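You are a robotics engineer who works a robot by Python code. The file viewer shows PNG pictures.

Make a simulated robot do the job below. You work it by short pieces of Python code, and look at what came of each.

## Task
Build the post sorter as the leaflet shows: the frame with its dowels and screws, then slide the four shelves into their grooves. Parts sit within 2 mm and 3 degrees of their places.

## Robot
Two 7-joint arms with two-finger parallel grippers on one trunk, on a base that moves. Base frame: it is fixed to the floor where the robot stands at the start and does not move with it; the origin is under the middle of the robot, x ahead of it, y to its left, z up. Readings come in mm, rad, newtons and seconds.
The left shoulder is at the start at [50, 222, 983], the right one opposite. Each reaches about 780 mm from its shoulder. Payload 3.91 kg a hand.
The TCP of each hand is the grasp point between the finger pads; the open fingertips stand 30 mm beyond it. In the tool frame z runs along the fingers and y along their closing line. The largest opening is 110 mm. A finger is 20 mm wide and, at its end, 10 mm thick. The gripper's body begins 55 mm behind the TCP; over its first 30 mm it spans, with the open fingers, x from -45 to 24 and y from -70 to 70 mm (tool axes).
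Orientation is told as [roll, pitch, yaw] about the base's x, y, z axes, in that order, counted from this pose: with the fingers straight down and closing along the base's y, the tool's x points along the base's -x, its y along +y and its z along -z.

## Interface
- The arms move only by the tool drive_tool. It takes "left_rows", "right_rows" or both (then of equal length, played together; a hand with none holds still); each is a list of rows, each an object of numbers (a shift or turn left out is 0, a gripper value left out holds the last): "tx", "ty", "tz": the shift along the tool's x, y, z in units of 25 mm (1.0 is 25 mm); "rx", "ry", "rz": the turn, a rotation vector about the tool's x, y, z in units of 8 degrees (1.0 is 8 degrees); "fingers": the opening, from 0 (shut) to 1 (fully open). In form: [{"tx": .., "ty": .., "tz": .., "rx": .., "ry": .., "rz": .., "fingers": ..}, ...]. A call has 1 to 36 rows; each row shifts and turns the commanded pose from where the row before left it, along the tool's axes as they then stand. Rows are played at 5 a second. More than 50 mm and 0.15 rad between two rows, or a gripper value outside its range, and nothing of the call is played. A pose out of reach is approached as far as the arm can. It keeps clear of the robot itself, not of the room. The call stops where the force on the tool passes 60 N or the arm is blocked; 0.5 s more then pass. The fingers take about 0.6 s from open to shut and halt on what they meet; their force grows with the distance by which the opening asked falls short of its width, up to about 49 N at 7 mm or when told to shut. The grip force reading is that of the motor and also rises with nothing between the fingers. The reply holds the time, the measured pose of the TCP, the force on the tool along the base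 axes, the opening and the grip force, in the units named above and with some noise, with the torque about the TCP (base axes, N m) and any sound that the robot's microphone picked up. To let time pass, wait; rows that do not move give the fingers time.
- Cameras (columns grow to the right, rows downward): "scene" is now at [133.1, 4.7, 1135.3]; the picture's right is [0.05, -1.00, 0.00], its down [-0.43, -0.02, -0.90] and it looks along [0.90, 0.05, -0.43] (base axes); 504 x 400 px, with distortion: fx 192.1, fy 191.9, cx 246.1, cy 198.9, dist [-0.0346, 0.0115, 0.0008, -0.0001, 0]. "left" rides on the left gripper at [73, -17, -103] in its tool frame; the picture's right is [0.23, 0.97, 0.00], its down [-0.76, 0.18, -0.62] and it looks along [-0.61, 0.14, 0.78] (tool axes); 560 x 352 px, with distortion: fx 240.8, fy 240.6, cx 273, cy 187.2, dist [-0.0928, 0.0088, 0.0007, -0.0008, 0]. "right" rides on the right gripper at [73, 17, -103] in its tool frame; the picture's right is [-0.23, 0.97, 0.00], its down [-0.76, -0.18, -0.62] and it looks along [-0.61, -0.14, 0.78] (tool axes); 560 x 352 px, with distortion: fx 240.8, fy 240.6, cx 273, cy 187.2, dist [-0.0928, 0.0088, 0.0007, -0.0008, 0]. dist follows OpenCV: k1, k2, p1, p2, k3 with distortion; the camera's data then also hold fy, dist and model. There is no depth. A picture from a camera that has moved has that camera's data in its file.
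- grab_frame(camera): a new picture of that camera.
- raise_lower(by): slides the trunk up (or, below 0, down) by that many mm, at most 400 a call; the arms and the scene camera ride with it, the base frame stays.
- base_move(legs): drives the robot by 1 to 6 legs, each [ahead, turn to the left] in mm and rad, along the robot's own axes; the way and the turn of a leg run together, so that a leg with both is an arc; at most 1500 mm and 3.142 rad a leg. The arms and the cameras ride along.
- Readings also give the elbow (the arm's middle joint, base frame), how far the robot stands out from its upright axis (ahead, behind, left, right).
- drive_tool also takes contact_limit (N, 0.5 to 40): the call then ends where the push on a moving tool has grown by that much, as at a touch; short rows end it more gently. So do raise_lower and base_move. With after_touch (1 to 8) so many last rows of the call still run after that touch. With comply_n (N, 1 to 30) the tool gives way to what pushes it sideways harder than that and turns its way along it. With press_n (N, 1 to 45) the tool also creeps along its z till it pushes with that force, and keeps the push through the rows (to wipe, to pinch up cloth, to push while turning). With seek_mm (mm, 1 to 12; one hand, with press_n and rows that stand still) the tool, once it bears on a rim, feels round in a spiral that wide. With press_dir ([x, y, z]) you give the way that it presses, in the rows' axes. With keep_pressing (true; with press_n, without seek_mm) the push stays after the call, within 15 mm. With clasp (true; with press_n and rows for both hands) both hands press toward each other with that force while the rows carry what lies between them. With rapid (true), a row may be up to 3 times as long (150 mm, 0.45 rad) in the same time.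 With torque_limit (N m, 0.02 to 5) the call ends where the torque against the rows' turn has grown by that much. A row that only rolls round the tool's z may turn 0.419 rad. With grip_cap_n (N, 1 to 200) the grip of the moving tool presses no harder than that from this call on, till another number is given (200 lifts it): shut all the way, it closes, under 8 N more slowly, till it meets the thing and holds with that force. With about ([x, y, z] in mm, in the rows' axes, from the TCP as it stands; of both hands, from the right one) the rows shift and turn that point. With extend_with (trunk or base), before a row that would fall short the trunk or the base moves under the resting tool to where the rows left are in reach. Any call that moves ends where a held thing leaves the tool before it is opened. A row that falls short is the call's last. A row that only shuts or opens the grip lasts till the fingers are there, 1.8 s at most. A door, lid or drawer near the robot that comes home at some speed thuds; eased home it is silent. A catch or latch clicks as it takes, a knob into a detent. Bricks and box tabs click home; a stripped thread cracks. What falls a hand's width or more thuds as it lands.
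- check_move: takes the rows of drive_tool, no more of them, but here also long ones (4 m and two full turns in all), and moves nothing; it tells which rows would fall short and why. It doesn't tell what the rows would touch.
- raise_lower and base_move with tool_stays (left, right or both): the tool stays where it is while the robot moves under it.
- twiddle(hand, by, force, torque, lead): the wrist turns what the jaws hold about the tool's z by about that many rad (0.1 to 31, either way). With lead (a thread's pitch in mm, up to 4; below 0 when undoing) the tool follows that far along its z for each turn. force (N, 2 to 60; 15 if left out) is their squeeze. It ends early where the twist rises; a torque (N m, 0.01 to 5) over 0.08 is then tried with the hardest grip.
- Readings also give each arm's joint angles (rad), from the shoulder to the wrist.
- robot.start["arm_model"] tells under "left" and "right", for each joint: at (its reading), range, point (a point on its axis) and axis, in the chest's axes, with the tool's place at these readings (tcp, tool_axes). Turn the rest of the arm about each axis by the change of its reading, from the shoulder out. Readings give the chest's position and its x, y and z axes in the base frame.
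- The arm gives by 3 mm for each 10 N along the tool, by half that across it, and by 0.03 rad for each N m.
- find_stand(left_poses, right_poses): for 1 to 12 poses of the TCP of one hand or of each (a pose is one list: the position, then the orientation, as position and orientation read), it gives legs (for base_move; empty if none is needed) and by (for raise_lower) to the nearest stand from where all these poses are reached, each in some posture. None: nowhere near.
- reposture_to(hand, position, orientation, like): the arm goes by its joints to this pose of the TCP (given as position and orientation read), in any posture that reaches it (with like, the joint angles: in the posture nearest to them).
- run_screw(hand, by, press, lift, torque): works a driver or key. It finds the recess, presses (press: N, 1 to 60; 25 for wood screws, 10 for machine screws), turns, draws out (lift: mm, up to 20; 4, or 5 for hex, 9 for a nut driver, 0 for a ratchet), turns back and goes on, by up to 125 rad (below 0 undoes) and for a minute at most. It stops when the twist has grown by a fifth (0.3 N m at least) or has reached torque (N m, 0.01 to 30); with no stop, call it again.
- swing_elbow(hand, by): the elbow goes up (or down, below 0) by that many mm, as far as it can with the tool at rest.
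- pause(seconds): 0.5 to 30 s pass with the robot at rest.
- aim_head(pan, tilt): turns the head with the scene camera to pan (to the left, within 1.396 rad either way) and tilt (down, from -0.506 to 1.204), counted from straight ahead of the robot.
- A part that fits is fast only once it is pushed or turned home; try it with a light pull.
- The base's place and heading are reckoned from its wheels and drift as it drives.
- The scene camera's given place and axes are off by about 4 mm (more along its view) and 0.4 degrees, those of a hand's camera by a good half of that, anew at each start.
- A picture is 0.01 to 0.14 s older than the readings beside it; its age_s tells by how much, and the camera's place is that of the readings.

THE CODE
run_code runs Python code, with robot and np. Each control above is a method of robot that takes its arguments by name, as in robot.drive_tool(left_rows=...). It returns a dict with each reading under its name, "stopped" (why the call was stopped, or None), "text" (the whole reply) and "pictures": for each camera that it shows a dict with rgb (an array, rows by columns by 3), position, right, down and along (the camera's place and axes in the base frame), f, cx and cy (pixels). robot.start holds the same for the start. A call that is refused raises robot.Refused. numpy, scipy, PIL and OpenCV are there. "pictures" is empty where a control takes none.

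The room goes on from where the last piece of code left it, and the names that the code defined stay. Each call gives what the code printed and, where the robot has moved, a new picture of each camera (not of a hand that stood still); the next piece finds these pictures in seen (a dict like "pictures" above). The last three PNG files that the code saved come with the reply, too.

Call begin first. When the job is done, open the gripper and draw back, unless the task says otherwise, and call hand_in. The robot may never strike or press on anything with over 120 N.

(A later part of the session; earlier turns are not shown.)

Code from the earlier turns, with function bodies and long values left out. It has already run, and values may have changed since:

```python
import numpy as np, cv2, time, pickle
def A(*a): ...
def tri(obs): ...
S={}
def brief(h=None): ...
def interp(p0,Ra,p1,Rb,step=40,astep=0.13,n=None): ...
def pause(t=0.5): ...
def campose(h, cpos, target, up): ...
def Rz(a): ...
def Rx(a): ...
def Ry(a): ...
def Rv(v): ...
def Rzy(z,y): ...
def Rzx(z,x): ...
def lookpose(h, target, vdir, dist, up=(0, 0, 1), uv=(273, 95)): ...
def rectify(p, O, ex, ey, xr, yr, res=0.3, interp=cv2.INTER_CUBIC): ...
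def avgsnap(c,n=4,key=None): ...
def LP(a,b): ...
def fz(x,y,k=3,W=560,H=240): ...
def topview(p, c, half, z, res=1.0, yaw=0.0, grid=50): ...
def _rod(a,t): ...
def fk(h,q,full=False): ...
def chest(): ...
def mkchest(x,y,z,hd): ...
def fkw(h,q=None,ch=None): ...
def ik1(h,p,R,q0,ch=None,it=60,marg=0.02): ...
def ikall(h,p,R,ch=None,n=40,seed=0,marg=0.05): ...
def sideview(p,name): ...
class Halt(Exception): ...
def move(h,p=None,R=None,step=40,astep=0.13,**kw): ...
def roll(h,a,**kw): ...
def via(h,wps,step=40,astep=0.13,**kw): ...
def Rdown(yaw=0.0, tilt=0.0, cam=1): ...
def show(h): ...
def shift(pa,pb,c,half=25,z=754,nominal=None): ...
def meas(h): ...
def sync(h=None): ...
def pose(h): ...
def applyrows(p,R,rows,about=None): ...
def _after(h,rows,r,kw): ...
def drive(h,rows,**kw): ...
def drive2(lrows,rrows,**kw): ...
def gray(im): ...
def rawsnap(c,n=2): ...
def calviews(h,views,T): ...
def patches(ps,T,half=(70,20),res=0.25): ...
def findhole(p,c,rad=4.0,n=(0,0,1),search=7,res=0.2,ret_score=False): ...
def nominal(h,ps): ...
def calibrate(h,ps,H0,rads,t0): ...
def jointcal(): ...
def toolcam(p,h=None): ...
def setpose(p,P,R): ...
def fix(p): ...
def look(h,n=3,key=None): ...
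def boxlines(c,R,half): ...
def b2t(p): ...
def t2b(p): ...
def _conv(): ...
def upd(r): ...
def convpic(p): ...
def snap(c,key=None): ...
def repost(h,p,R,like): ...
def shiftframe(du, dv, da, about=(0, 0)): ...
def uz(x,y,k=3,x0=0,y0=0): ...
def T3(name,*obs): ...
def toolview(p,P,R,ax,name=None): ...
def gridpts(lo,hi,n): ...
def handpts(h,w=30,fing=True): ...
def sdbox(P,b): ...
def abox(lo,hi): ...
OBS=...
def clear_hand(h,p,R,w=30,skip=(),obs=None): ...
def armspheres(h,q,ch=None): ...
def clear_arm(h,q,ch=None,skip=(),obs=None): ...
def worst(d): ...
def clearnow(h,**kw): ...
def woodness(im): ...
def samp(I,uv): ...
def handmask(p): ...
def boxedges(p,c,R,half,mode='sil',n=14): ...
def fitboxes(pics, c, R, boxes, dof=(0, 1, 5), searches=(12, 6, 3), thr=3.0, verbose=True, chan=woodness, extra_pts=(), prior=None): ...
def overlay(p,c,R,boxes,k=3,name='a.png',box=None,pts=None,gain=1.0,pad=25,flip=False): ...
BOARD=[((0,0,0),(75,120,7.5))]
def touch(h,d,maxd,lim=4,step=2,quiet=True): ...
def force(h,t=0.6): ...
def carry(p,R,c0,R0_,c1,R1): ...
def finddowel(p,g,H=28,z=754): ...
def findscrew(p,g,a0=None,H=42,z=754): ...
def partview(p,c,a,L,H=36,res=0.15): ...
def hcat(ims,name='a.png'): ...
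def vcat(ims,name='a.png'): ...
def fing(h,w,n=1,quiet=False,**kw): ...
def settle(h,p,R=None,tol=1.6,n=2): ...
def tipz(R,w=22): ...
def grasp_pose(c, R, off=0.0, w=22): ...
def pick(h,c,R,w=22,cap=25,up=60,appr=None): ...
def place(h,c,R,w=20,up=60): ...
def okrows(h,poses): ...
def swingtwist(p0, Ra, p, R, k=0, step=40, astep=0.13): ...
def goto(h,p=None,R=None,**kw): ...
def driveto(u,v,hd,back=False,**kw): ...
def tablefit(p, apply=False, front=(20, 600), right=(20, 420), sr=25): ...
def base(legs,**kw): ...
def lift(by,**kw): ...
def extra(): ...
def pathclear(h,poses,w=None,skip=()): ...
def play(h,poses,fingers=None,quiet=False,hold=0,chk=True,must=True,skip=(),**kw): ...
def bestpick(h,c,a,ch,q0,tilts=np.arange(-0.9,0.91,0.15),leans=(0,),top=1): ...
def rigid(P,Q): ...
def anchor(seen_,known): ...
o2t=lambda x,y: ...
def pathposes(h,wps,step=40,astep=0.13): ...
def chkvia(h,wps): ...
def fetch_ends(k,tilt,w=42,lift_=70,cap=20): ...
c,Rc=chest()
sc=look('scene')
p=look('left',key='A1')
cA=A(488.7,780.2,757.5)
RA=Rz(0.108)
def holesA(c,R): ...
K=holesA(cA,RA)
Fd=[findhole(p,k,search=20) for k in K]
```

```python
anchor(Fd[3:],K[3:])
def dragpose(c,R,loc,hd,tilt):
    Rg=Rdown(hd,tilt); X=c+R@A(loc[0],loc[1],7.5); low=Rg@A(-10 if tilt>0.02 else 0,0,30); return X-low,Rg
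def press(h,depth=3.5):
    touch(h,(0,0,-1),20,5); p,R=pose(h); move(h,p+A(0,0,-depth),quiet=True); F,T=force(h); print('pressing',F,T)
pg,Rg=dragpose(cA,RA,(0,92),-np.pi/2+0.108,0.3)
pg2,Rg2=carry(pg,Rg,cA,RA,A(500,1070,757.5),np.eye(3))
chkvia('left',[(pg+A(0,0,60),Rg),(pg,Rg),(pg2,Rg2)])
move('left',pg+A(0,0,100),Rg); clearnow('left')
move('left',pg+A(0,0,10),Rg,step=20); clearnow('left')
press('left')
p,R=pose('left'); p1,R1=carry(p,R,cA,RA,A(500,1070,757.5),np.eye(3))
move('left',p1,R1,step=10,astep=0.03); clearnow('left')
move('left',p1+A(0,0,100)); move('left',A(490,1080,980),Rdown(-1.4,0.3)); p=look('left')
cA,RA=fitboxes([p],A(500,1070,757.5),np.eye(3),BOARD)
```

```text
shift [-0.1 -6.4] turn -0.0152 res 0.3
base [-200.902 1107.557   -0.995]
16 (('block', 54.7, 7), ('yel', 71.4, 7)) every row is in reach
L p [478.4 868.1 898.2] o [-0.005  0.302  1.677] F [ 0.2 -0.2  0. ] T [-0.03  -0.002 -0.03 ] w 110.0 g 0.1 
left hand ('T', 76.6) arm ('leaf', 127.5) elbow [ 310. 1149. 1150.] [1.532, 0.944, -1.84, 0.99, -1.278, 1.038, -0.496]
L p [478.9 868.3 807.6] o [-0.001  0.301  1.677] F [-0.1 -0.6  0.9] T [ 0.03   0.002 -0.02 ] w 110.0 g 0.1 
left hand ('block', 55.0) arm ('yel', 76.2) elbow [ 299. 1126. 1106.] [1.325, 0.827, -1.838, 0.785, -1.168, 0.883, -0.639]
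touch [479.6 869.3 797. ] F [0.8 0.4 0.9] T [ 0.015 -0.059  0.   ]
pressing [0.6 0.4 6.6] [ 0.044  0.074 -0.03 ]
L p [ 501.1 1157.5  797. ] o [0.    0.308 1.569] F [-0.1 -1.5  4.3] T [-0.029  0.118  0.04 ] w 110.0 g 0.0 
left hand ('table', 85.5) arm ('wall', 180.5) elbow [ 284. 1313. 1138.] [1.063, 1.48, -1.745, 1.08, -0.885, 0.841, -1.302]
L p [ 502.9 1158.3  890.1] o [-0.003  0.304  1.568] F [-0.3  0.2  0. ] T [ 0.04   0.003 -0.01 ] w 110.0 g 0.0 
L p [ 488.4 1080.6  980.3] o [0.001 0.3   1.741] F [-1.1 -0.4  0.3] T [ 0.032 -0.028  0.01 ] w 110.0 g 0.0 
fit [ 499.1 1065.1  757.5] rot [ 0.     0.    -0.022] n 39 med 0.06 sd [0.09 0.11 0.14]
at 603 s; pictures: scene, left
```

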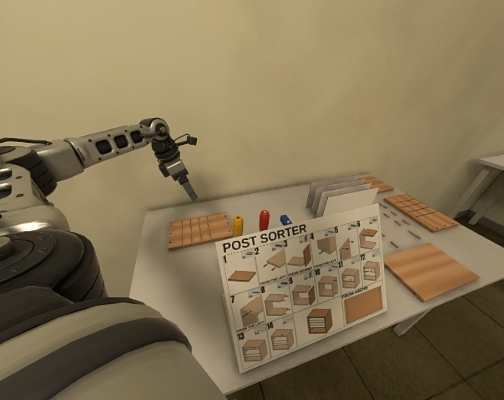

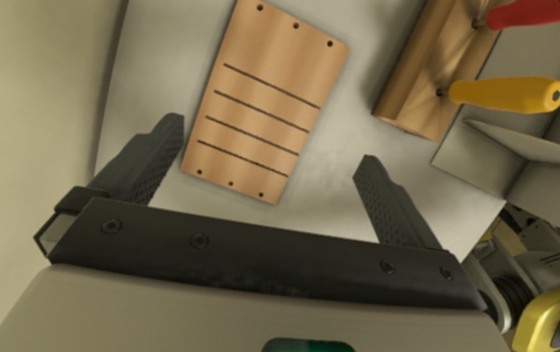

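```python
pg,Rg=dragpose(cA,RA,(0,0),-np.pi/2-0.022,0.0)
def objposes(p,R,c0,R0_,path,step=10,astep=0.06):
    P=[]; c,Rr=c0,R0_
    for c1,R1 in path:
        for cc,RR in interp(c,Rr,A(c1),R1,step,astep): P.append(carry(p,R,c0,R0_,cc,RR))
        c,Rr=A(c1),R1
    return P
path=[(A(480,1165,757.5),Rz(0.2)),(A(470,1170,757.5),Rz(1.7)),(A(440,1180,757.5),Rz(np.pi)),(A(300,1185,757.5),Rz(np.pi))]
move('left',pg+A(0,0,40),Rg,quiet=True); move('left',pg+A(0,0,10),Rg,step=20); press('left',4.5)
p,R=pose('left'); P=objposes(p,R,cA,RA,path,12,0.07); print(len(P),pathclear('left',P),okrows('left',objposes(p,R,cA,RA,path,40,0.14)))
P=objposes(p,R,cA,RA,path[:3],12,0.07); play('left',P); clearnow('left')
p1,R1=pose('left'); cA,RA=path[2]
sc=look('scene'); overlay(sc,cA,RA,BOARD,k=5)
```

```text
L p [ 499.7 1064.9  804.3] o [ 0.004 -0.003  1.549] F [-0.4  1.1  0.3] T [ 0.011 -0.009 -0.01 ] w 110.0 g 0.1 
touch [ 498.2 1064.4  794.9] F [-0.4  0.4  0.9] T [ 0.014 -0.049  0.   ]
pressing [-1.2  0.6  9.8] [0.01  0.001 0.   ]
64 (('block', 86.0, 0), ('leaf', 150.5, 0)) (True, 'every row is in reach')
L p [ 442.9 1181.8  794.6] o [ 0.    -0.001 -1.581] F [ 3.2  1.7 16.4] T [ 0.336  0.829 -0.26 ] w 109.9 g 0.1 
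left hand ('table', 99.6) arm ('leaf', 189.0) elbow [ 269. 1341. 1151.] [0.806, 1.599, -1.445, 1.457, -1.463, 0.941, 2.382]
at 620 s; pictures: scene, left, a.png
```

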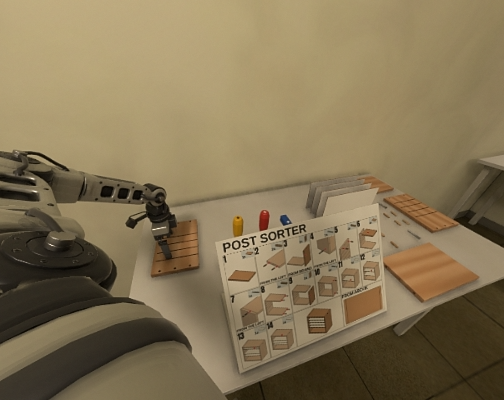

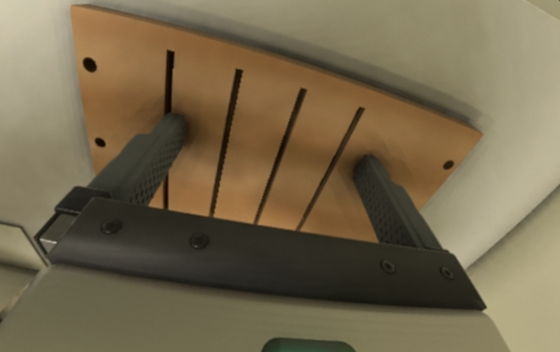

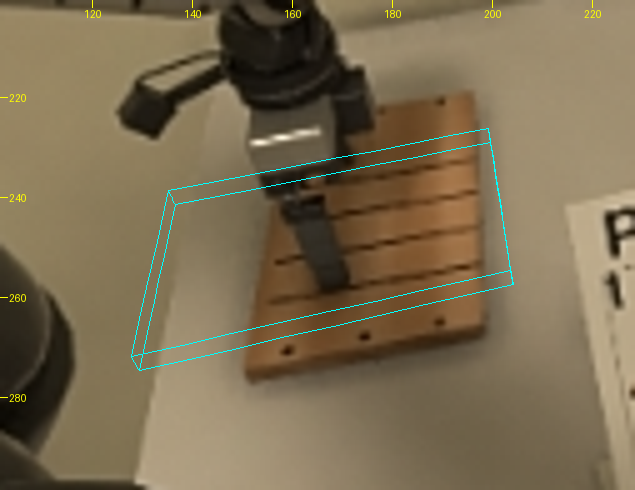

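```python
p,R=pose('left'); move('left',p+A(0,0,80)); roll('left',np.pi/2+0.0); 
move('left',A(420,1180,990),Rdown(0,0.3)); p=look('left'); tablefit
cA,RA=fitboxes([p],A(440,1180,757.5),Rz(1.45),BOARD,searches=(25,12,6,3)); overlay(p,cA,RA,BOARD,k=3); print(S['left_joint angles'])
```

```text
L p [ 440.5 1184.2  871.1] o [ 0.009 -0.002 -1.574] F [-0.   0.5  0.1] T [ 0.03   0.002 -0.02 ] w 110.1 g 0.1 
L p [ 441.1 1182.5  871.7] o [0.005 0.    3.137] F [-0.6 -0.2  0. ] T [ 0.008  0.031 -0.02 ] w 110.1 g 0.0 
L p [ 420.6 1178.3  988.8] o [-0.003  0.307 -3.135] F [-0.   0.4  0.4] T [-0.011  0.009 -0.04 ] w 110.1 g 0.0 
fit [ 445.4 1157.7  757.5] rot [0.   0.   1.51] n 42 med 0.12 sd [0.13 0.09 0.13]
[0.956, 2.012, -1.127, 2.0, -1.67, 1.211, 1.108]
at 624 s; pictures: scene, left, a.png
```

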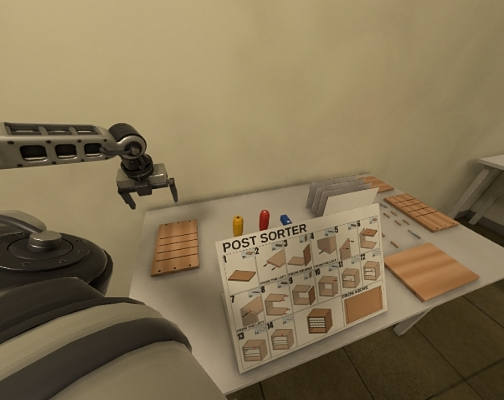

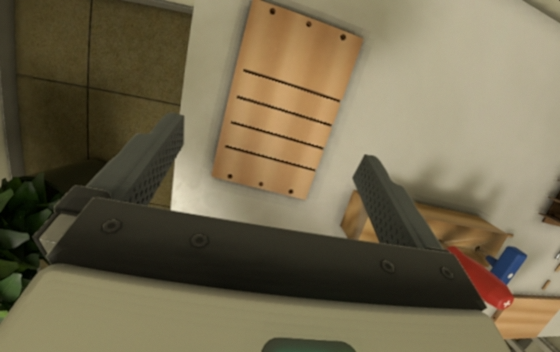

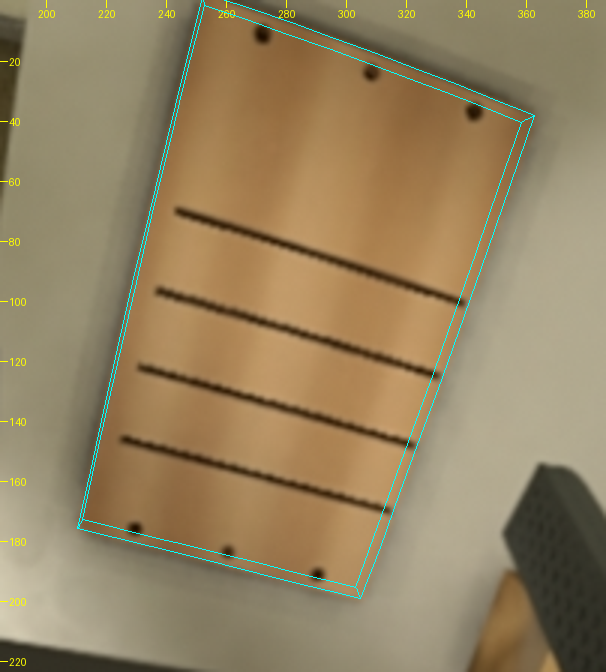

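```python
lib20=r'''
def balance(h,Fz=16,n=3):
    # level the two fingertips on a flat board and set the pressing force
    for i in range(n):
        F,T=force(h); p,R=pose(h); tx=T@R[:,0]
        if abs(tx)<0.015*Fz and abs(F[2]-Fz)<4: break
        move(h,p+A(0,0,(F[2]-Fz)*0.3),Rv(R[:,0]*np.clip(tx*0.03,-0.02,0.02))@R,quiet=True)
    print('press',F,'tx',round(tx,2))
def slide(h,c,R,path,Fz=16):
    for c1,R1 in path:
        balance(h,Fz); p,Rg=pose(h); play(h,objposes(p,Rg,c,R,[(c1,R1)],10,0.06),quiet=True); c,R=A(c1),R1
    return c,R
def objposes(p,R,c0,R0_,path,step=10,astep=0.06):
    P=[]; c,Rr=c0,R0_
    for c1,R1 in path:
        for cc,RR in interp(c,Rr,A(c1),R1,step,astep): P.append(carry(p,R,c0,R0_,cc,RR))
        c,Rr=A(c1),R1
    return P
'''
open('lib20.py','w').write(lib20); exec(lib20)
Rg=Rdown(1.51-np.pi,0); pg=A(cA[0],cA[1],795)+RA@A(0,-7,0)
goto('left',pg+A(0,0,40),Rg,quiet=True); move('left',pg+A(0,0,10),Rg,step=20); press('left',5)
cA,RA=slide('left',cA,RA,[(A(440,1165,757.5),Rz(2.05)),(A(435,1172,757.5),Rz(2.6)),(A(420,1180,757.5),Rz(np.pi)),(A(330,1183,757.5),Rz(np.pi))])
balance('left'); clearnow('left')
p,R=pose('left'); move('left',p+A(0,0,80)); move('left',A(370,1180,990),Rdown(0,0.15)); p=look('left')
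cA,RA=fitboxes([p],cA,RA,BOARD,searches=(25,12,6,3)); overlay(p,cA,RA,BOARD,k=3)
```

```text
L p [ 451.9 1156.9  803.8] o [-0.001  0.004  1.514] F [-0.6 -0.5  0.1] T [0.029 0.012 0.01 ] w 110.1 g 0.1 
touch [ 451.9 1158.   794.5] F [-0.2  1.   0.8] T [ 0.005 -0.06   0.01 ]
pressing [-3.4  1.2 11.3] [0.084 0.077 0.01 ]
press [-2.5  0.8 14.3] tx -0.09
press [ 1.2  0.1 13.5] tx -0.16
press [ 0.7 -0.2 13. ] tx 0.03
press [-0.9 -0.7 16.3] tx 0.06
press [ 4.6 -1.  17.2] tx 0.05
left hand ('block', 94.9) arm ('leaf', 170.9) elbow [ 254. 1363. 1197.] [0.553, 1.787, -1.382, 1.944, -1.724, 0.742, 1.244]
L p [ 330.1 1190.7  867.1] o [-0.002  0.004  3.138] F [ 0.9  0.2 -1. ] T [ 0.031 -0.018  0.01 ] w 109.8 g 0.0 
L p [ 371.2 1179.4  992.9] o [-0.001  0.153  3.137] F [-0.6  0.1  0.1] T [0.009 0.011 0.01 ] w 109.8 g 0.1 
fit [ 343.1 1177.5  757.5] rot [0.    0.    2.639] n 42 med 0.09 sd [0.1  0.11 0.14]
at 646 s; pictures: scene, left, a.png
```

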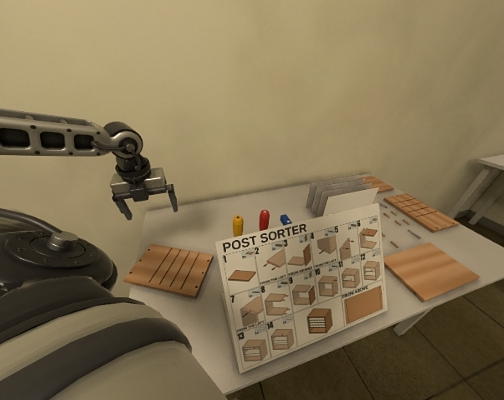

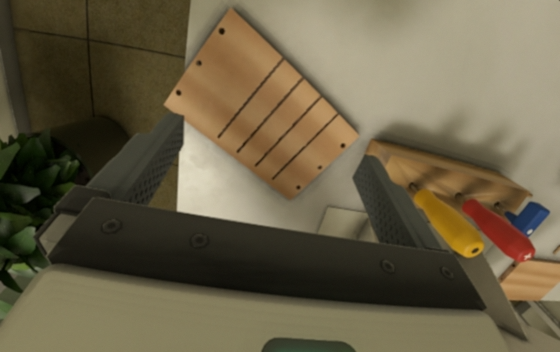

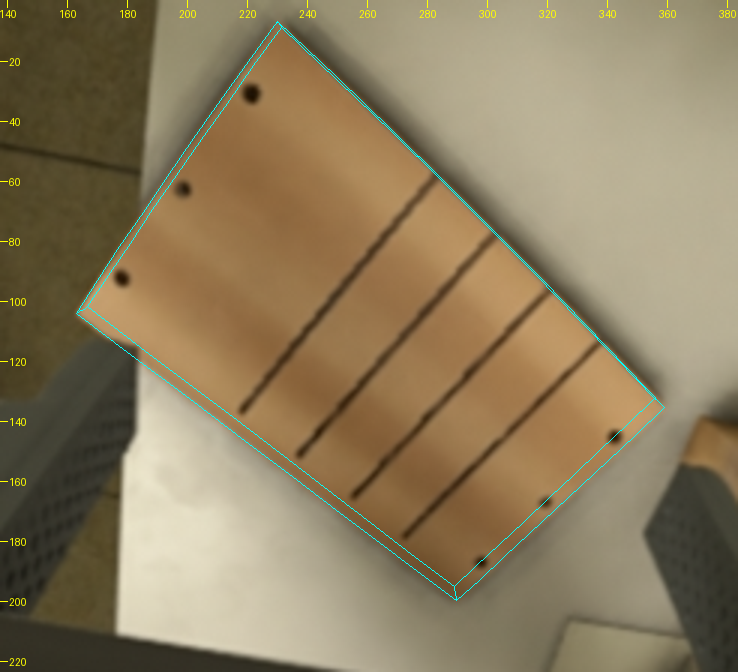

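```python
def slidefb(h,c,R,goal,gyaw,Fz=18,maxstep=70,n=8,over=1.25):
    for i in range(n):
        yaw=np.arctan2(R[1,0],R[0,0]); e=(gyaw-yaw+np.pi)%(2*np.pi)-np.pi; d=A(goal[0],goal[1],c[2])-c
        if abs(e)<0.03 and np.linalg.norm(d)<4: break
        d=d*min(1,maxstep/max(np.linalg.norm(d),1e-6)); e=np.clip(e,-0.3,0.3)
        slide(h,c,R,[(c+d,Rz(e*over)@R)],Fz)
        p=look(h,2); c,R=fitboxes([p],c+d,Rz(e)@R,BOARD,searches=(20,10,5,3))
    return c,R
Rg=Rdown(2.639-np.pi,0); pg=A(cA[0],cA[1],795)
goto('left',pg+A(0,0,40),Rg,quiet=True); move('left',pg+A(0,0,10),Rg,step=20); press('left',6)
cA,RA=slidefb('left',cA,RA,(340,1183),np.pi,n=3)
cA,RA=slidefb('left',cA,RA,(250,1183),np.pi,n=3); clearnow('left')
p,R=pose('left'); move('left',p+A(0,0,120)); p=look('left')
cA,RA=fitboxes([p],cA,RA,BOARD,searches=(25,12,6,3)); overlay(p,cA,RA,BOARD,k=2)
```

```text
L p [ 341.9 1176.9  805.2] o [0.003 0.001 2.641] F [ 0.7  0.2 -0.6] T [ 0.071 -0.004  0.03 ] w 109.8 g 0.1 
touch [ 341.9 1177.5  794.3] F [-0.3  0.4  1.6] T [-0.025  0.058 -0.03 ]
pressing [-2.   2.9 13.7] [-0.075  0.064 -0.08 ]
press [-3.9  2.2 17.4] tx -0.02
fit [ 340.9 1180.4  757.5] rot [0.    0.    2.996] n 18 med 0.15 sd [0.09 0.1  0.15]
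press [ 0.7 -1.  18.8] tx 0.09
fit [ 338.8 1182.   757.5] rot [ 0.     0.    -3.125] n 18 med 0.14 sd [0.09 0.09 0.15]
press [-0.6 -0.3 17.7] tx 0.12
fit [ 271.6 1183.9  757.5] rot [ 0.    0.   -3.13] n 18 med 0.19 sd [0.09 0.1  0.16]
press [ 6.3  0.4 18.2] tx 0.02
fit [ 249.  1182.4  757.5] rot [0.    0.    3.139] n 18 med 0.13 sd [0.09 0.09 0.15]
left hand ('block', 93.2) arm ('leaf', 120.8) elbow [ 245. 1361. 1208.] [0.497, 1.826, -1.449, 2.243, -2.079, 0.719, 1.688]
L p [ 247.1 1184.1  906.5] o [-0.001  0.005 -3.121] F [-0.2  0.1 -0.6] T [ 0.008  0.031 -0.01 ] w 110.0 g 0.0 
fit [ 248.1 1183.2  757.5] rot [0.    0.    3.138] n 31 med 0.06 sd [0.09 0.11 0.15]
at 664 s; pictures: scene, left, a.png
```

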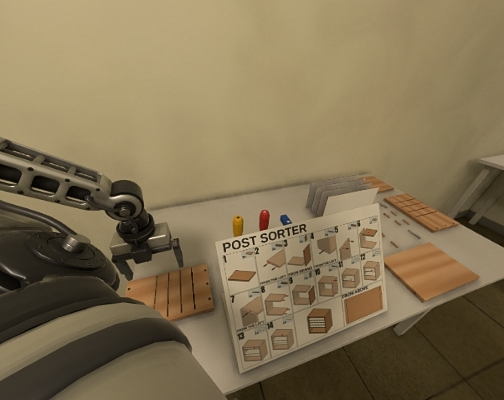

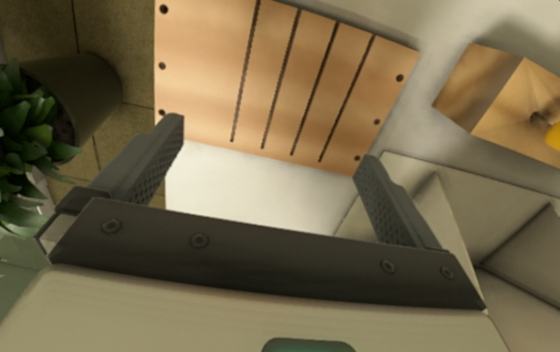

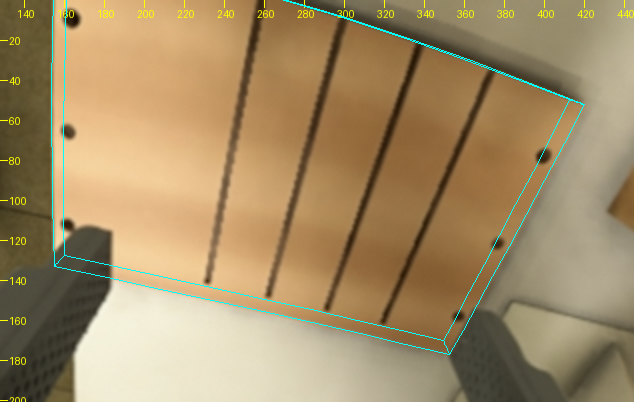

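```python
goto('left',A(280,1180,1120),Rdown(-0.6,0.3)); clearnow('left')
driveto(-330,950,0.0,back=True)
upd(robot.aim_head(pan=0.2,tilt=0.75))
goto('left',A(200,1185,1000),Rdown(0,0.2)); clearnow('left'); clearnow('right')
p=look('left'); c2,R2=fitboxes([p],cA,RA,BOARD,searches=(30,15,6,3)); overlay(p,c2,R2,BOARD,k=2)
anchor([c2+R2@A(0,s_*100,0) for s_ in(-1,1)],[cA+RA@A(0,s_*100,0) for s_ in(-1,1)])
goto('left',A(120,1185,1000),Rdown(0,0.1)); p=look('left'); tablefit(p,front=(1050,1280),right=None); topview(p,(120,1150),(200,200),750,0.6).save('b.png')
```

```text
L p [ 282.  1181.6 1119.5] o [0.002 0.301 2.542] F [0.2 0.4 0.2] T [ 0.002 -0.02  -0.01 ] w 110.0 g 0.0 
left hand ('leaf', 131.0) arm ('leaf', 194.6) elbow [ 102. 1461. 1235.] [1.255, 2.335, -0.81, 2.339, -1.19, 1.517, 0.532]
base [-198.261 1105.858    0.832] chest [-200.3 1108.2 1157.5]
base [-340.355  957.083    0.837] chest [-338.   955.9 1158. ]
base [-335.759  956.04     0.026] chest [-337.3  956.5 1158. ]
L p [ 199.9 1183.7 1000.4] o [-0.003  0.199  3.139] F [-0.7  0.9  0.1] T [-0.009 -0.011  0.02 ] w 110.0 g 0.2 
left hand ('leaf', 73.8) arm ('leaf', 185.5) elbow [ -60. 1351. 1105.] [1.328, 0.653, -1.101, 1.496, -1.934, 1.723, 0.703]
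right hand ('leaf', 131.1) arm ('leaf', 304.4) elbow [-126.  494. 1228.] [2.012, 1.052, -1.492, 2.107, -1.452, 1.679, 1.061]
fit [ 248.9 1177.6  757.5] rot [0.    0.    3.122] n 37 med 0.08 sd [0.09 0.12 0.14]
shift [-0.7  5.6] turn 0.016 res 0.0
base [-332.879  952.35     0.042]
L p [ 120.1 1185.   998.6] o [ 0.     0.109 -3.141] F [ 1.2 -0.3 -0.2] T [0.015 0.052 0.   ] w 110.0 g 0.1 
table corner seen at [-2.9  0. ] turn -0.0032 n 30 0 med 0.26
at 683 s; pictures: scene, right, left, a.png, b.png
```

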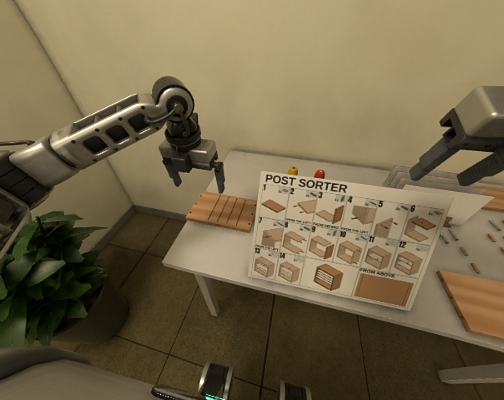

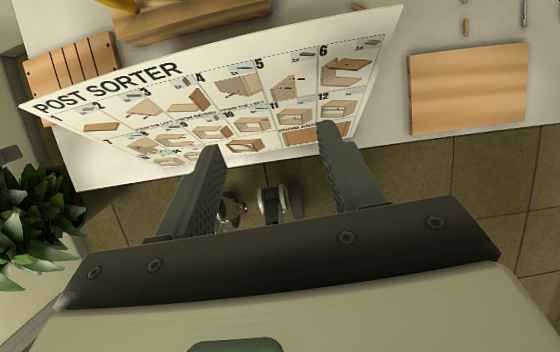

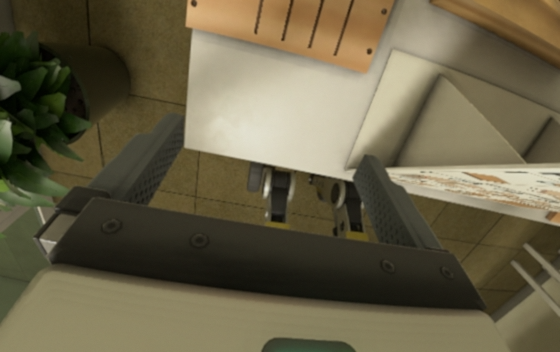

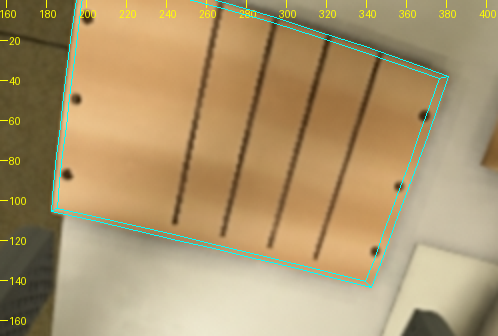

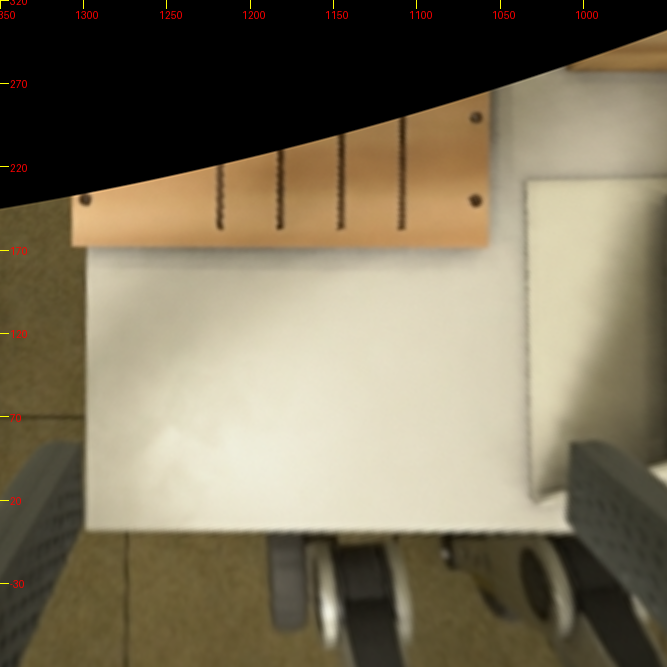

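```python
c,Rc=chest(); move('right',c+Rc@A(330,-300,-20)); lift(-70)
Rg=Rdown(0,0); pg=A(cA[0]-30,cA[1]-7,795)
goto('left',pg+A(0,0,40),Rg,quiet=True); move('left',pg+A(0,0,10),Rg,step=20); press('left',5)
cA,RA=slidefb('left',cA,RA,(130,1183),np.pi,n=3,Fz=14)
p,R=pose('left'); move('left',p+A(0,0,25),quiet=True); pg=A(cA[0]+35,cA[1]-7,795); move('left',pg+A(0,0,10),Rg); press('left',5)
cA,RA=slidefb('left',cA,RA,(22,1183),np.pi,n=4,Fz=14)
p,R=pose('left'); move('left',p+A(0,0,10),step=5,quiet=True); move('left',A(20,1183,950),Rdown(0,0.15)); p=look('left')
cA,RA=fitboxes([p],cA,RA,BOARD,searches=(12,6,3)); overlay(p,cA,RA,BOARD,k=2); clearnow('left')
```

```text
R p [   5.2  667.9 1135.2] o [-0.002  0.353 -3.095] F [-0.   0.3 -0.7] T [-0.032  0.017  0.02 ] w 58.3 g 0.0 
chest [-334.2  953.3 1090. ]
L p [ 217.3 1175.   805.3] o [-0.004 -0.005 -3.139] F [-0.3 -0.1 -0.2] T [ 0.011 -0.009 -0.02 ] w 110.0 g 0.0 
touch [ 217.2 1178.3  794.7] F [-0.2 -0.8  1.4] T [ 0.051 -0.005  0.03 ]
pressing [-0.9 -1.5  8.5] [0.173 0.087 0.04 ]
press [-1.7 -1.2 12.9] tx 0.07
fit [ 181.5 1182.2  757.5] rot [0.    0.    3.132] n 22 med 0.15 sd [0.1  0.12 0.19]
press [ 3.7 -0.2 13.3] tx -0.13
fit [ 129.7 1181.3  757.5] rot [ 0.     0.    -3.138] n 23 med 0.05 sd [0.09 0.07 0.12]
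L p [ 163.7 1177.2  806.9] o [ 0.003 -0.002 -3.139] F [-0.8  0.2  0.7] T [0.03  0.003 0.02 ] w 110.0 g 0.1 
touch [ 163.9 1173.7  795.4] F [ 0.1 -0.2  1.1] T [0.02  0.002 0.03 ]
pressing [-2.1  0.5 10. ] [0.109 0.121 0.02 ]
press [-2.6 -1.  12.8] tx 0.06
fit [  64.2 1183.6  757.5] rot [0.    0.    3.133] n 20 med 0.17 sd [0.08 0.11 0.11]
press [ 4.7 -1.6 12.8] tx -0.08
fit [  17.1 1182.7  757.5] rot [ 0.     0.    -3.139] n 21 med 0.17 sd [0.06 0.11 0.1 ]
press [ 3.9  1.3 12.3] tx -0.14
fit [  18.  1182.4  757.5] rot [0.    0.    3.141] n 20 med 0.11 sd [0.06 0.11 0.09]
press [-4.8  0.2 13.6] tx -0.15
fit [  24.4 1182.1  757.5] rot [ 0.     0.    -3.123] n 19 med 0.63 sd [0.12 0.17 0.13]
L p [  19.9 1184.6  948.4] o [-0.005  0.15   3.139] F [ 0.2 -0.6 -0.7] T [-0.001  0.01   0.   ] w 110.0 g 0.0 
fit [  25.4 1183.7  757.5] rot [0.    0.    3.141] n 41 med 0.12 sd [0.07 0.12 0.11]
left hand ('leaf', 111.9) arm ('leaf', 225.4) elbow [-135. 1428. 1050.] [1.265, 1.005, -1.04, 2.244, -1.676, 1.822, 1.117]
at 713 s; pictures: scene, right, left, a.png
```

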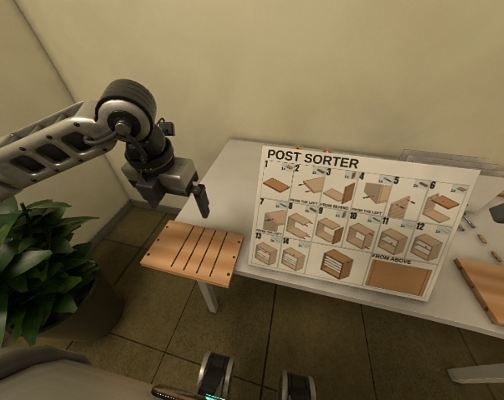

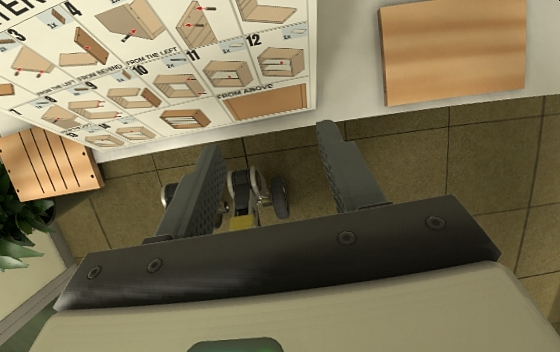

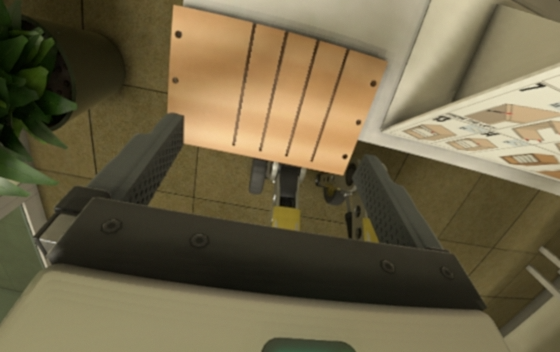

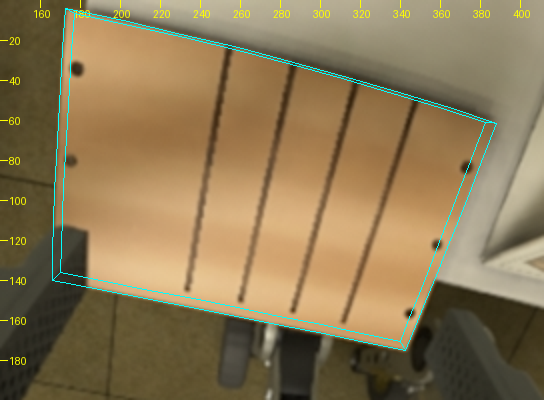

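```python
def Rlevel(hd,xside,pitch=0.0):
    # fingers level toward heading hd, closing vertically; xside=+1: camera to the left of the fingers, -1: to the right
    z=A(np.cos(hd)*np.cos(pitch),np.sin(hd)*np.cos(pitch),-np.sin(pitch)); return Rzx(z,xside*A(-np.sin(hd),np.cos(hd),0))
for back in(0,100):
  ch=(chest()[0]-A(back,0,0),chest()[1])
  for xs in(1,-1):
    for u in(-100,-34):
        o=[q for q in ikall('left',A(u,1183,758),Rlevel(0,xs),ch,n=25)][:2]; print(back,xs,u,[(round(a,2),b.round(2).tolist(),c.round(0).tolist()) for a,b,c in o])
print(S['left_joint angles'])
```

```text
0 1 -100 [(0.23, [-0.92, 0.51, -0.33, 2.08, 0.92, 0.73, -2.32], [-497.0, 1308.0, 916.0]), (0.23, [-0.92, 0.51, -0.33, 2.08, 0.92, 0.72, -2.32], [-498.0, 1307.0, 916.0])]
0 1 -34 [(0.45, [-0.7, 0.51, -0.36, 2.05, 1.15, 0.61, -2.49], [-455.0, 1310.0, 877.0]), (0.45, [-0.7, 0.51, -0.35, 2.05, 1.15, 0.61, -2.49], [-455.0, 1309.0, 877.0])]
0 -1 -100 [(0.44, [-0.16, 1.02, -1.37, 2.08, 1.51, 1.44, 0.53], [-327.0, 1419.0, 920.0]), (0.39, [-0.21, 1.02, -1.31, 2.08, -1.65, -1.41, -2.61], [-335.0, 1418.0, 920.0])]
0 -1 -34 [(0.47, [-0.03, 0.99, -1.29, 2.05, 1.65, 1.3, 0.51], [-304.0, 1415.0, 911.0]), (0.46, [-0.69, 0.54, -0.38, 2.05, -1.96, -0.64, -2.51], [-451.0, 1316.0, 878.0])]
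100 1 -100 [(0.44, [-0.68, 0.04, -0.02, 2.01, 0.0, 0.24, -1.55], [-565.0, 1181.0, 846.0]), (0.43, [-0.59, 0.49, -0.36, 2.01, 1.25, 0.55, -2.57], [-532.0, 1305.0, 859.0])]
100 1 -34 [(0.44, [-0.46, 0.04, -0.03, 1.9, -0.0, 0.13, -1.55], [-507.0, 1182.0, 814.0]), (0.35, [-0.41, 0.33, -0.26, 1.9, 1.29, 0.34, -2.65], [-494.0, 1263.0, 823.0])]
100 -1 -100 [(0.5, [0.04, 0.96, -1.25, 2.01, 1.73, 1.23, 0.5], [-390.0, 1411.0, 905.0]), (0.49, [-0.66, 0.24, -0.16, 2.01, -2.34, -0.33, -2.25], [-558.0, 1238.0, 849.0])]
100 -1 -34 [(0.61, [0.2, 0.9, -1.23, 1.9, 1.85, 1.11, 0.49], [-357.0, 1399.0, 895.0]), (0.44, [-0.45, 0.13, -0.1, 1.9, -2.43, -0.16, -2.21], [-506.0, 1209.0, 815.0])]
[1.265, 1.005, -1.04, 2.244, -1.676, 1.822, 1.117]
at 713 s; pictures: none, as the robot has not moved
```

```python
base([[-90,0]])
R1=Rlevel(0,1)
wps=[(A(-100,1183,900),Rlevel(0,1,0.7)),(A(-110,1183,820),Rlevel(0,1,0.2)),(A(-100,1183,758.5),R1)]
chkvia('left',wps+[(A(-34,1183,758.5),R1)])
via('left',wps,fingers=50); clearnow('left')
p=look('left'); sc=look('scene'); 
c2,R2=fitboxes([p],cA,RA,BOARD,searches=(12,6,3),dof=(0,1,2)); overlay(p,c2,R2,BOARD,k=3,gain=1.3)
```

```text
base [-422.762  946.863    0.04 ] chest [-424.   949.3 1090.4]
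22 (('table', 89.0, 21), ('table', 186.2, 21)) left hand would fall short: row 7, 8, 9, 10, 11, 12, 13, 14, 15, 16, 17, 18, 19, 20 (row 7: joint 4 at its end (1 is at the shoulder); short by 4.0 mm and 0.087 rad; another posture of the arm reaches the last pose; with extend_wi
Traceback (most recent call last):
  File "code85", line 5, in <module>
    via('left',wps,fingers=50); clearnow('left')
    ~~~^^^^^^^^^^^^^^^^^^^^^^^
Halt: left hand would fall short: row 7, 8, 9, 10, 11, 12, 13, 14, 15, 16, 17, 18, 19, 20 (row 7: joint 4 at its end (1 is at the shoulder); short by 4.0 mm and 0.087 rad; another posture of the arm reaches the last pose; with extend_with the robot looks for a place from which the rows are in reach)
at 715 s; pictures: scene, right, left
```

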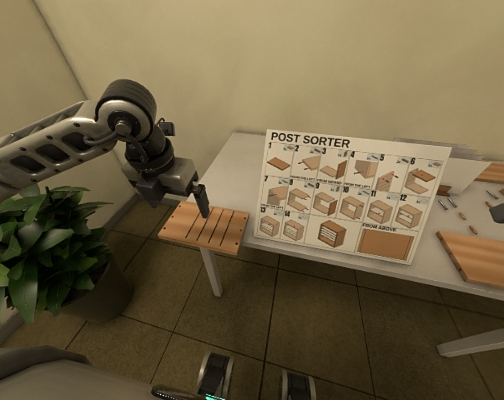

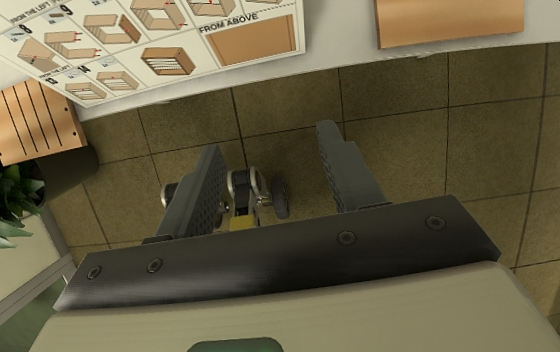

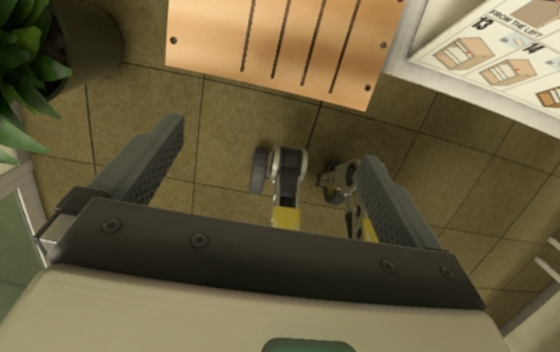

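```python
OBS['A']=(cA,RA,A(75,120,7.5))
wps=[(A(-105,1183,800),Rlevel(0,1,1.4)),(A(-105,1183,745),Rlevel(0,1,1.1)),(A(-105,1183,745),Rlevel(0,1,0.5)),(A(-100,1183,758.5),R1)]
chkvia('left',wps)
via('left',wps,fingers=50); clearnow('left')
p=look('left'); sc=look('scene'); 
c2,R2=fitboxes([p],cA,RA,BOARD,searches=(12,6,3),dof=(0,1,2)); overlay(p,c2,R2,BOARD,k=3,gain=1.3)
```

```text
25 (('A', -6.3, 16), ('A', 167.8, 15)) left hand would fall short: row 17, 18, 19, 20, 21, 22, 23, 24, 25 (row 17: joint 5, 7 at its end (1 is at the shoulder); short by 2.0 mm and 0.052 rad; another posture of the arm reaches the last pose; with extend_with the robot 
Traceback (most recent call last):
  File "code86", line 4, in <module>
    via('left',wps,fingers=50); clearnow('left')
    ~~~^^^^^^^^^^^^^^^^^^^^^^^
Halt: clearance hand ('A', -6.3, 16) arm ('A', 167.8, 15)
at 715 s; pictures: scene
```

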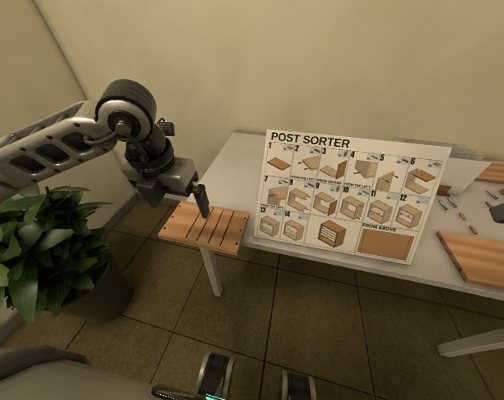

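```python
base([[-200,0]])
c,Rc=chest(); pr=c+Rc@A(325,235,-300)
QL=[0.1,0.8,-1.1,2.0,-1.35,-1.05,0.5]
print(ik1('left',pr,Rc@Rlevel(0,1),QL))
repost('left',pr,Rc@Rlevel(0,1),QL)
fing('left',50)
```

```text
base [-622.811  936.884    0.033] chest [-619.7  939.5 1090.7]
(array([-0.117,  1.048, -1.114,  2.157, -1.419, -1.244,  0.45 ]), True)
L p [-303.6 1186.9  790. ] o [ 1.568  0.001 -1.532] F [ 0.7 -0.   0.6] T [ 0.041 -0.006 -0.01 ] w 110.0 g 0.0 
[-0.159, 1.037, -1.061, 2.164, -1.421, -1.216, 0.436] [-606. 1410.  926.]
L p [-303.6 1186.9  790. ] o [ 1.568  0.001 -1.532] F [1.  0.4 0.7] T [-0.02  -0.002  0.03 ] w 50.7 g 0.1
at 723 s; pictures: scene, right, left
```

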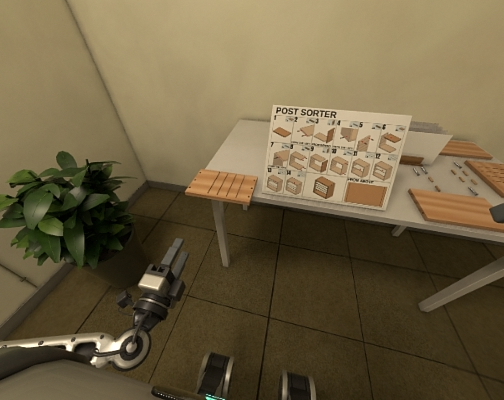

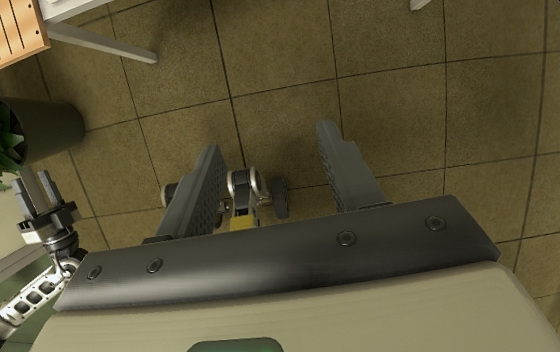

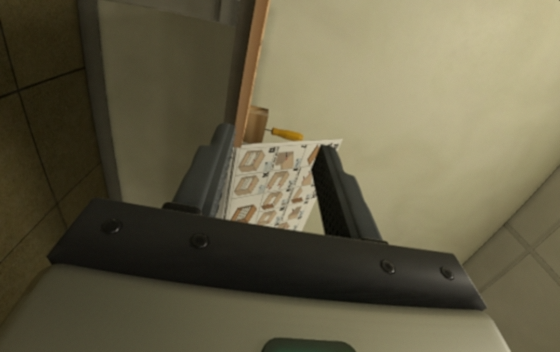

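```python
base([[165,0]])
move('left',A(-90,1150,850),Rlevel(0,1,0.45)); p=look('left')
c2,R2=fitboxes([p],cA,RA,BOARD,searches=(20,10,5,3)); overlay(p,c2,R2,BOARD,k=3,gain=1.2)
anchor([c2+R2@A(0,s_*100,0) for s_ in(-1,1)],[cA+RA@A(0,s_*100,0) for s_ in(-1,1)])
via('left',[(A(-110,1183,800),Rlevel(0,1,0.2)),(A(-100,1183,758.5),R1)]); clearnow('left')
```

```text
base [-461.732  947.899    0.028] chest [-461.4  946.  1089.8]
L p [ -92.2 1149.3  848.2] o [ 1.124  0.002 -1.57 ] F [-0.   0.3 -0.4] T [-0.007 -0.031  0.02 ] w 50.7 g 0.1 
fit [  24.3 1184.3  757.5] rot [0.   0.   3.14] n 21 med 0.13 sd [0.14 0.38 0.38]
shift [ 1.  -0.6] turn 0.0011 res 0.0
base [-460.335  946.811    0.029]
L p [ -98.7 1183.2  760.2] o [ 1.572 -0.003 -1.569] F [ 0.3 -0.4  0.1] T [-0.04  -0.004  0.01 ] w 50.7 g 0.1 
left hand ('A', 24.3) arm ('A', 202.1) elbow [-430. 1394.  895.] [-0.096, 0.915, -0.998, 1.983, -1.435, -1.065, 0.496]
at 729 s; pictures: scene, right, left, a.png
```

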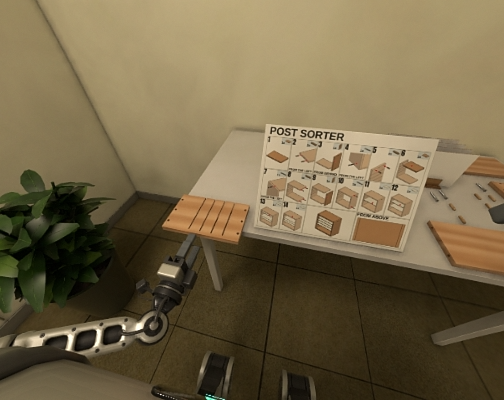

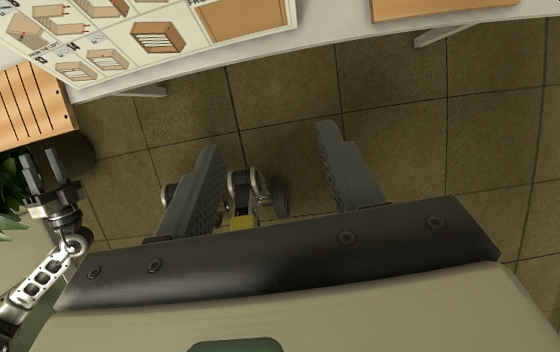

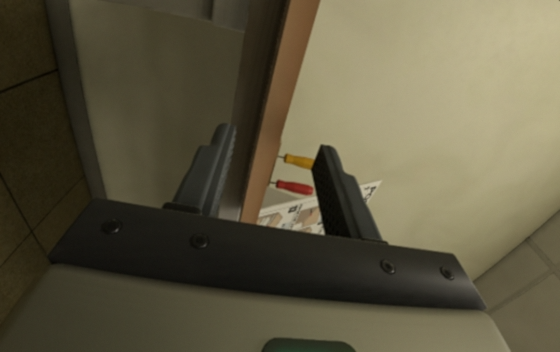

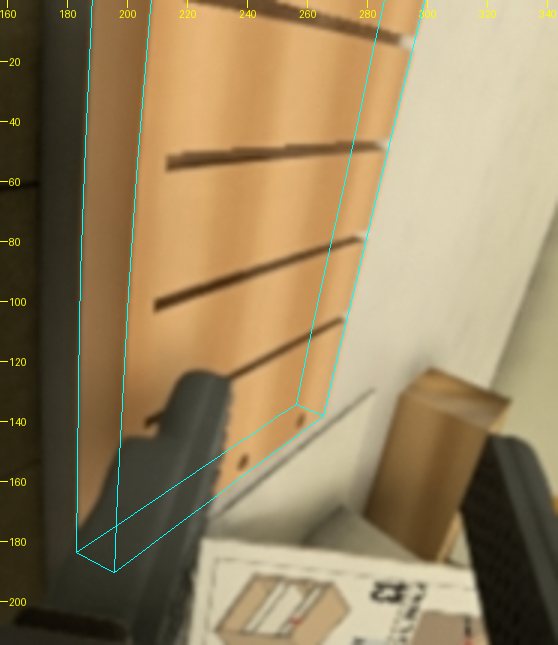

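```python
del OBS['A']
F0,T0=force('left',1.0)
move('left',A(-34,1183,758.5),R1,step=10,contact_limit=5)
fing('left',0,3,grip_cap_n=200)
p,R=pose('left'); move('left',p+A(0,0,8),step=3); move('left',p+A(0,0,30),step=8)
F,T=force('left',2.0); print(F0,T0,F,T)
q=look('left'); sc=look('scene'); P,R=meas('left')
cH,RH=carry(cA,RA,p,R1,P,R)
c2,R2=fitboxes([sc],cH,RH,BOARD,dof=(0,1,5)); overlay(sc,cH,RH,BOARD,k=5)
```

```text
L p [ -35.1 1185.5  760.5] o [ 1.57  -0.003 -1.569] F [0.5 0.7 0.2] T [0.02  0.002 0.03 ] w 50.7 g 0.1 
L p [ -34.8 1185.4  760.2] o [ 1.566  0.001 -1.574] F [ 0.6 -0.6 -0.1] T [ 0.006  0.252 -0.01 ] w 14.8 g 49.4 
L p [ -33.  1184.5  768. ] o [ 1.564 -0.    -1.576] F [ 0.4  0.7 -2.7] T [-0.005  0.261  0.   ] w 14.8 g 49.1 
L p [ -34.7 1183.3  789.1] o [ 1.564 -0.    -1.576] F [ 0.3 -0.1 -3.8] T [0.007 0.242 0.   ] w 14.8 g 48.8 
[-1.1  0.3 -0.6] [-0.009 -0.011  0.04 ] [-0.1  0.2 -3.2] [-0.031  0.218 -0.01 ]
fit [  37.3 1181.1  787.4] rot [ 0.    -0.004  3.139] n 47 med 0.52 sd [0.57 0.44 0.62]
at 740 s; pictures: scene, left, a.png
```

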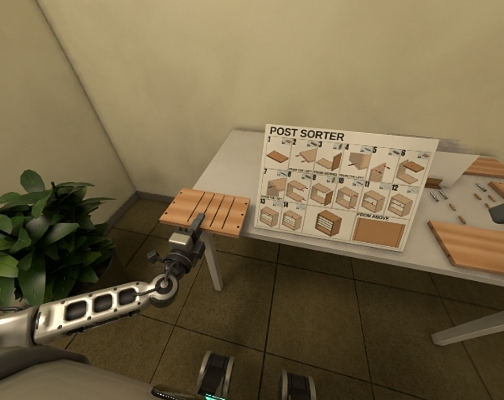

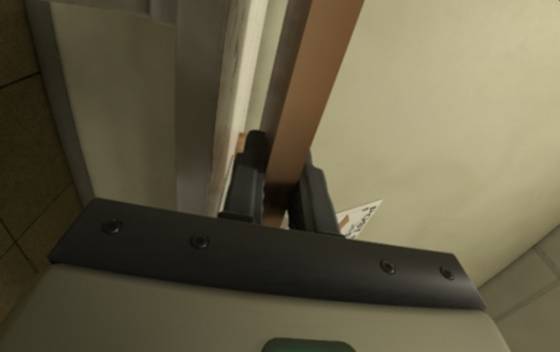

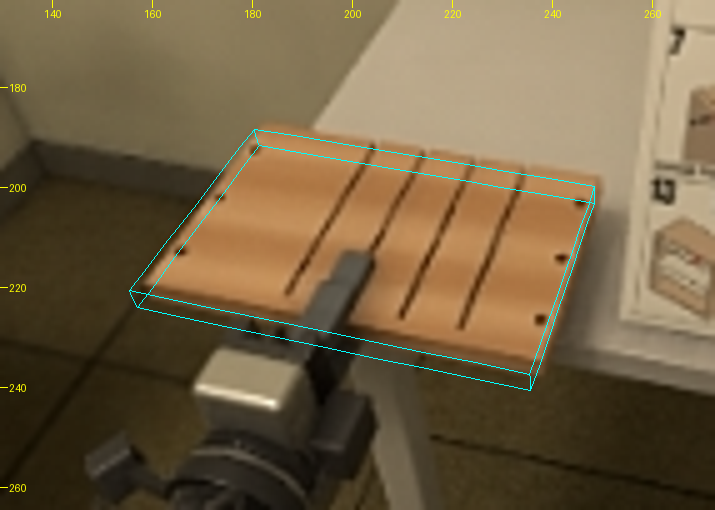

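```python
p,R=pose('left'); move('left',p+A(0,0,60))
base([[-210,0]])
driveto(-500,240,0.0)
upd(robot.aim_head(pan=0,tilt=0.7)); brief()
goto('right',A(20,120,1000),Rdown(0,0.3)); p=look('right'); tablefit(p,sr=40); topview(p,(130,250),(220,330),750,0.6).save('a.png'); clearnow('left')
```

```text
L p [ -33.4 1182.4  849.7] o [ 1.57   0.006 -1.575] F [ 0.9  0.4 -4. ] T [ 0.026  0.254 -0.01 ] w 14.8 g 49.3 
base [-669.354  940.18     0.038] chest [-671.4  938.6 1089. ]
base [-667.803  939.726   -1.322] chest [-668.8  938.9 1088.5]
base [-500.831  260.035   -1.32 ] chest [-498.3  262.7 1089. ]
base [-499.242  257.073   -0.061] chest [-498.2  263.  1089. ]
L p [-54.  457.1 847.3] o [ 1.57   0.004 -1.672] F [-0.1 -0.8 -3.5] T [0.028 0.234 0.01 ] w 14.8 g 48.8 
R p [-189.2  -58.  1064.1] o [-0.004  0.353  3.081] F [-0.4 -0.  -0.3] T [0. 0. 0.] w 58.3 g 0.0 
R p [  20.2  119.3 1002.6] o [ 0.002  0.299 -3.14 ] F [0.4 0.2 0.3] T [ 0.028  0.023 -0.02 ] w 58.3 g 0.0 
table corner seen at [6.9 4.4] turn -0.0045 n 9 10 med 0.21
left hand ('table', 113.9) arm ('table', 222.9) elbow [-391.  714.  907.] [0.086, 0.969, -0.881, 2.171, -1.044, -0.962, 0.19]
at 761 s; pictures: scene, right, left, a.png
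```

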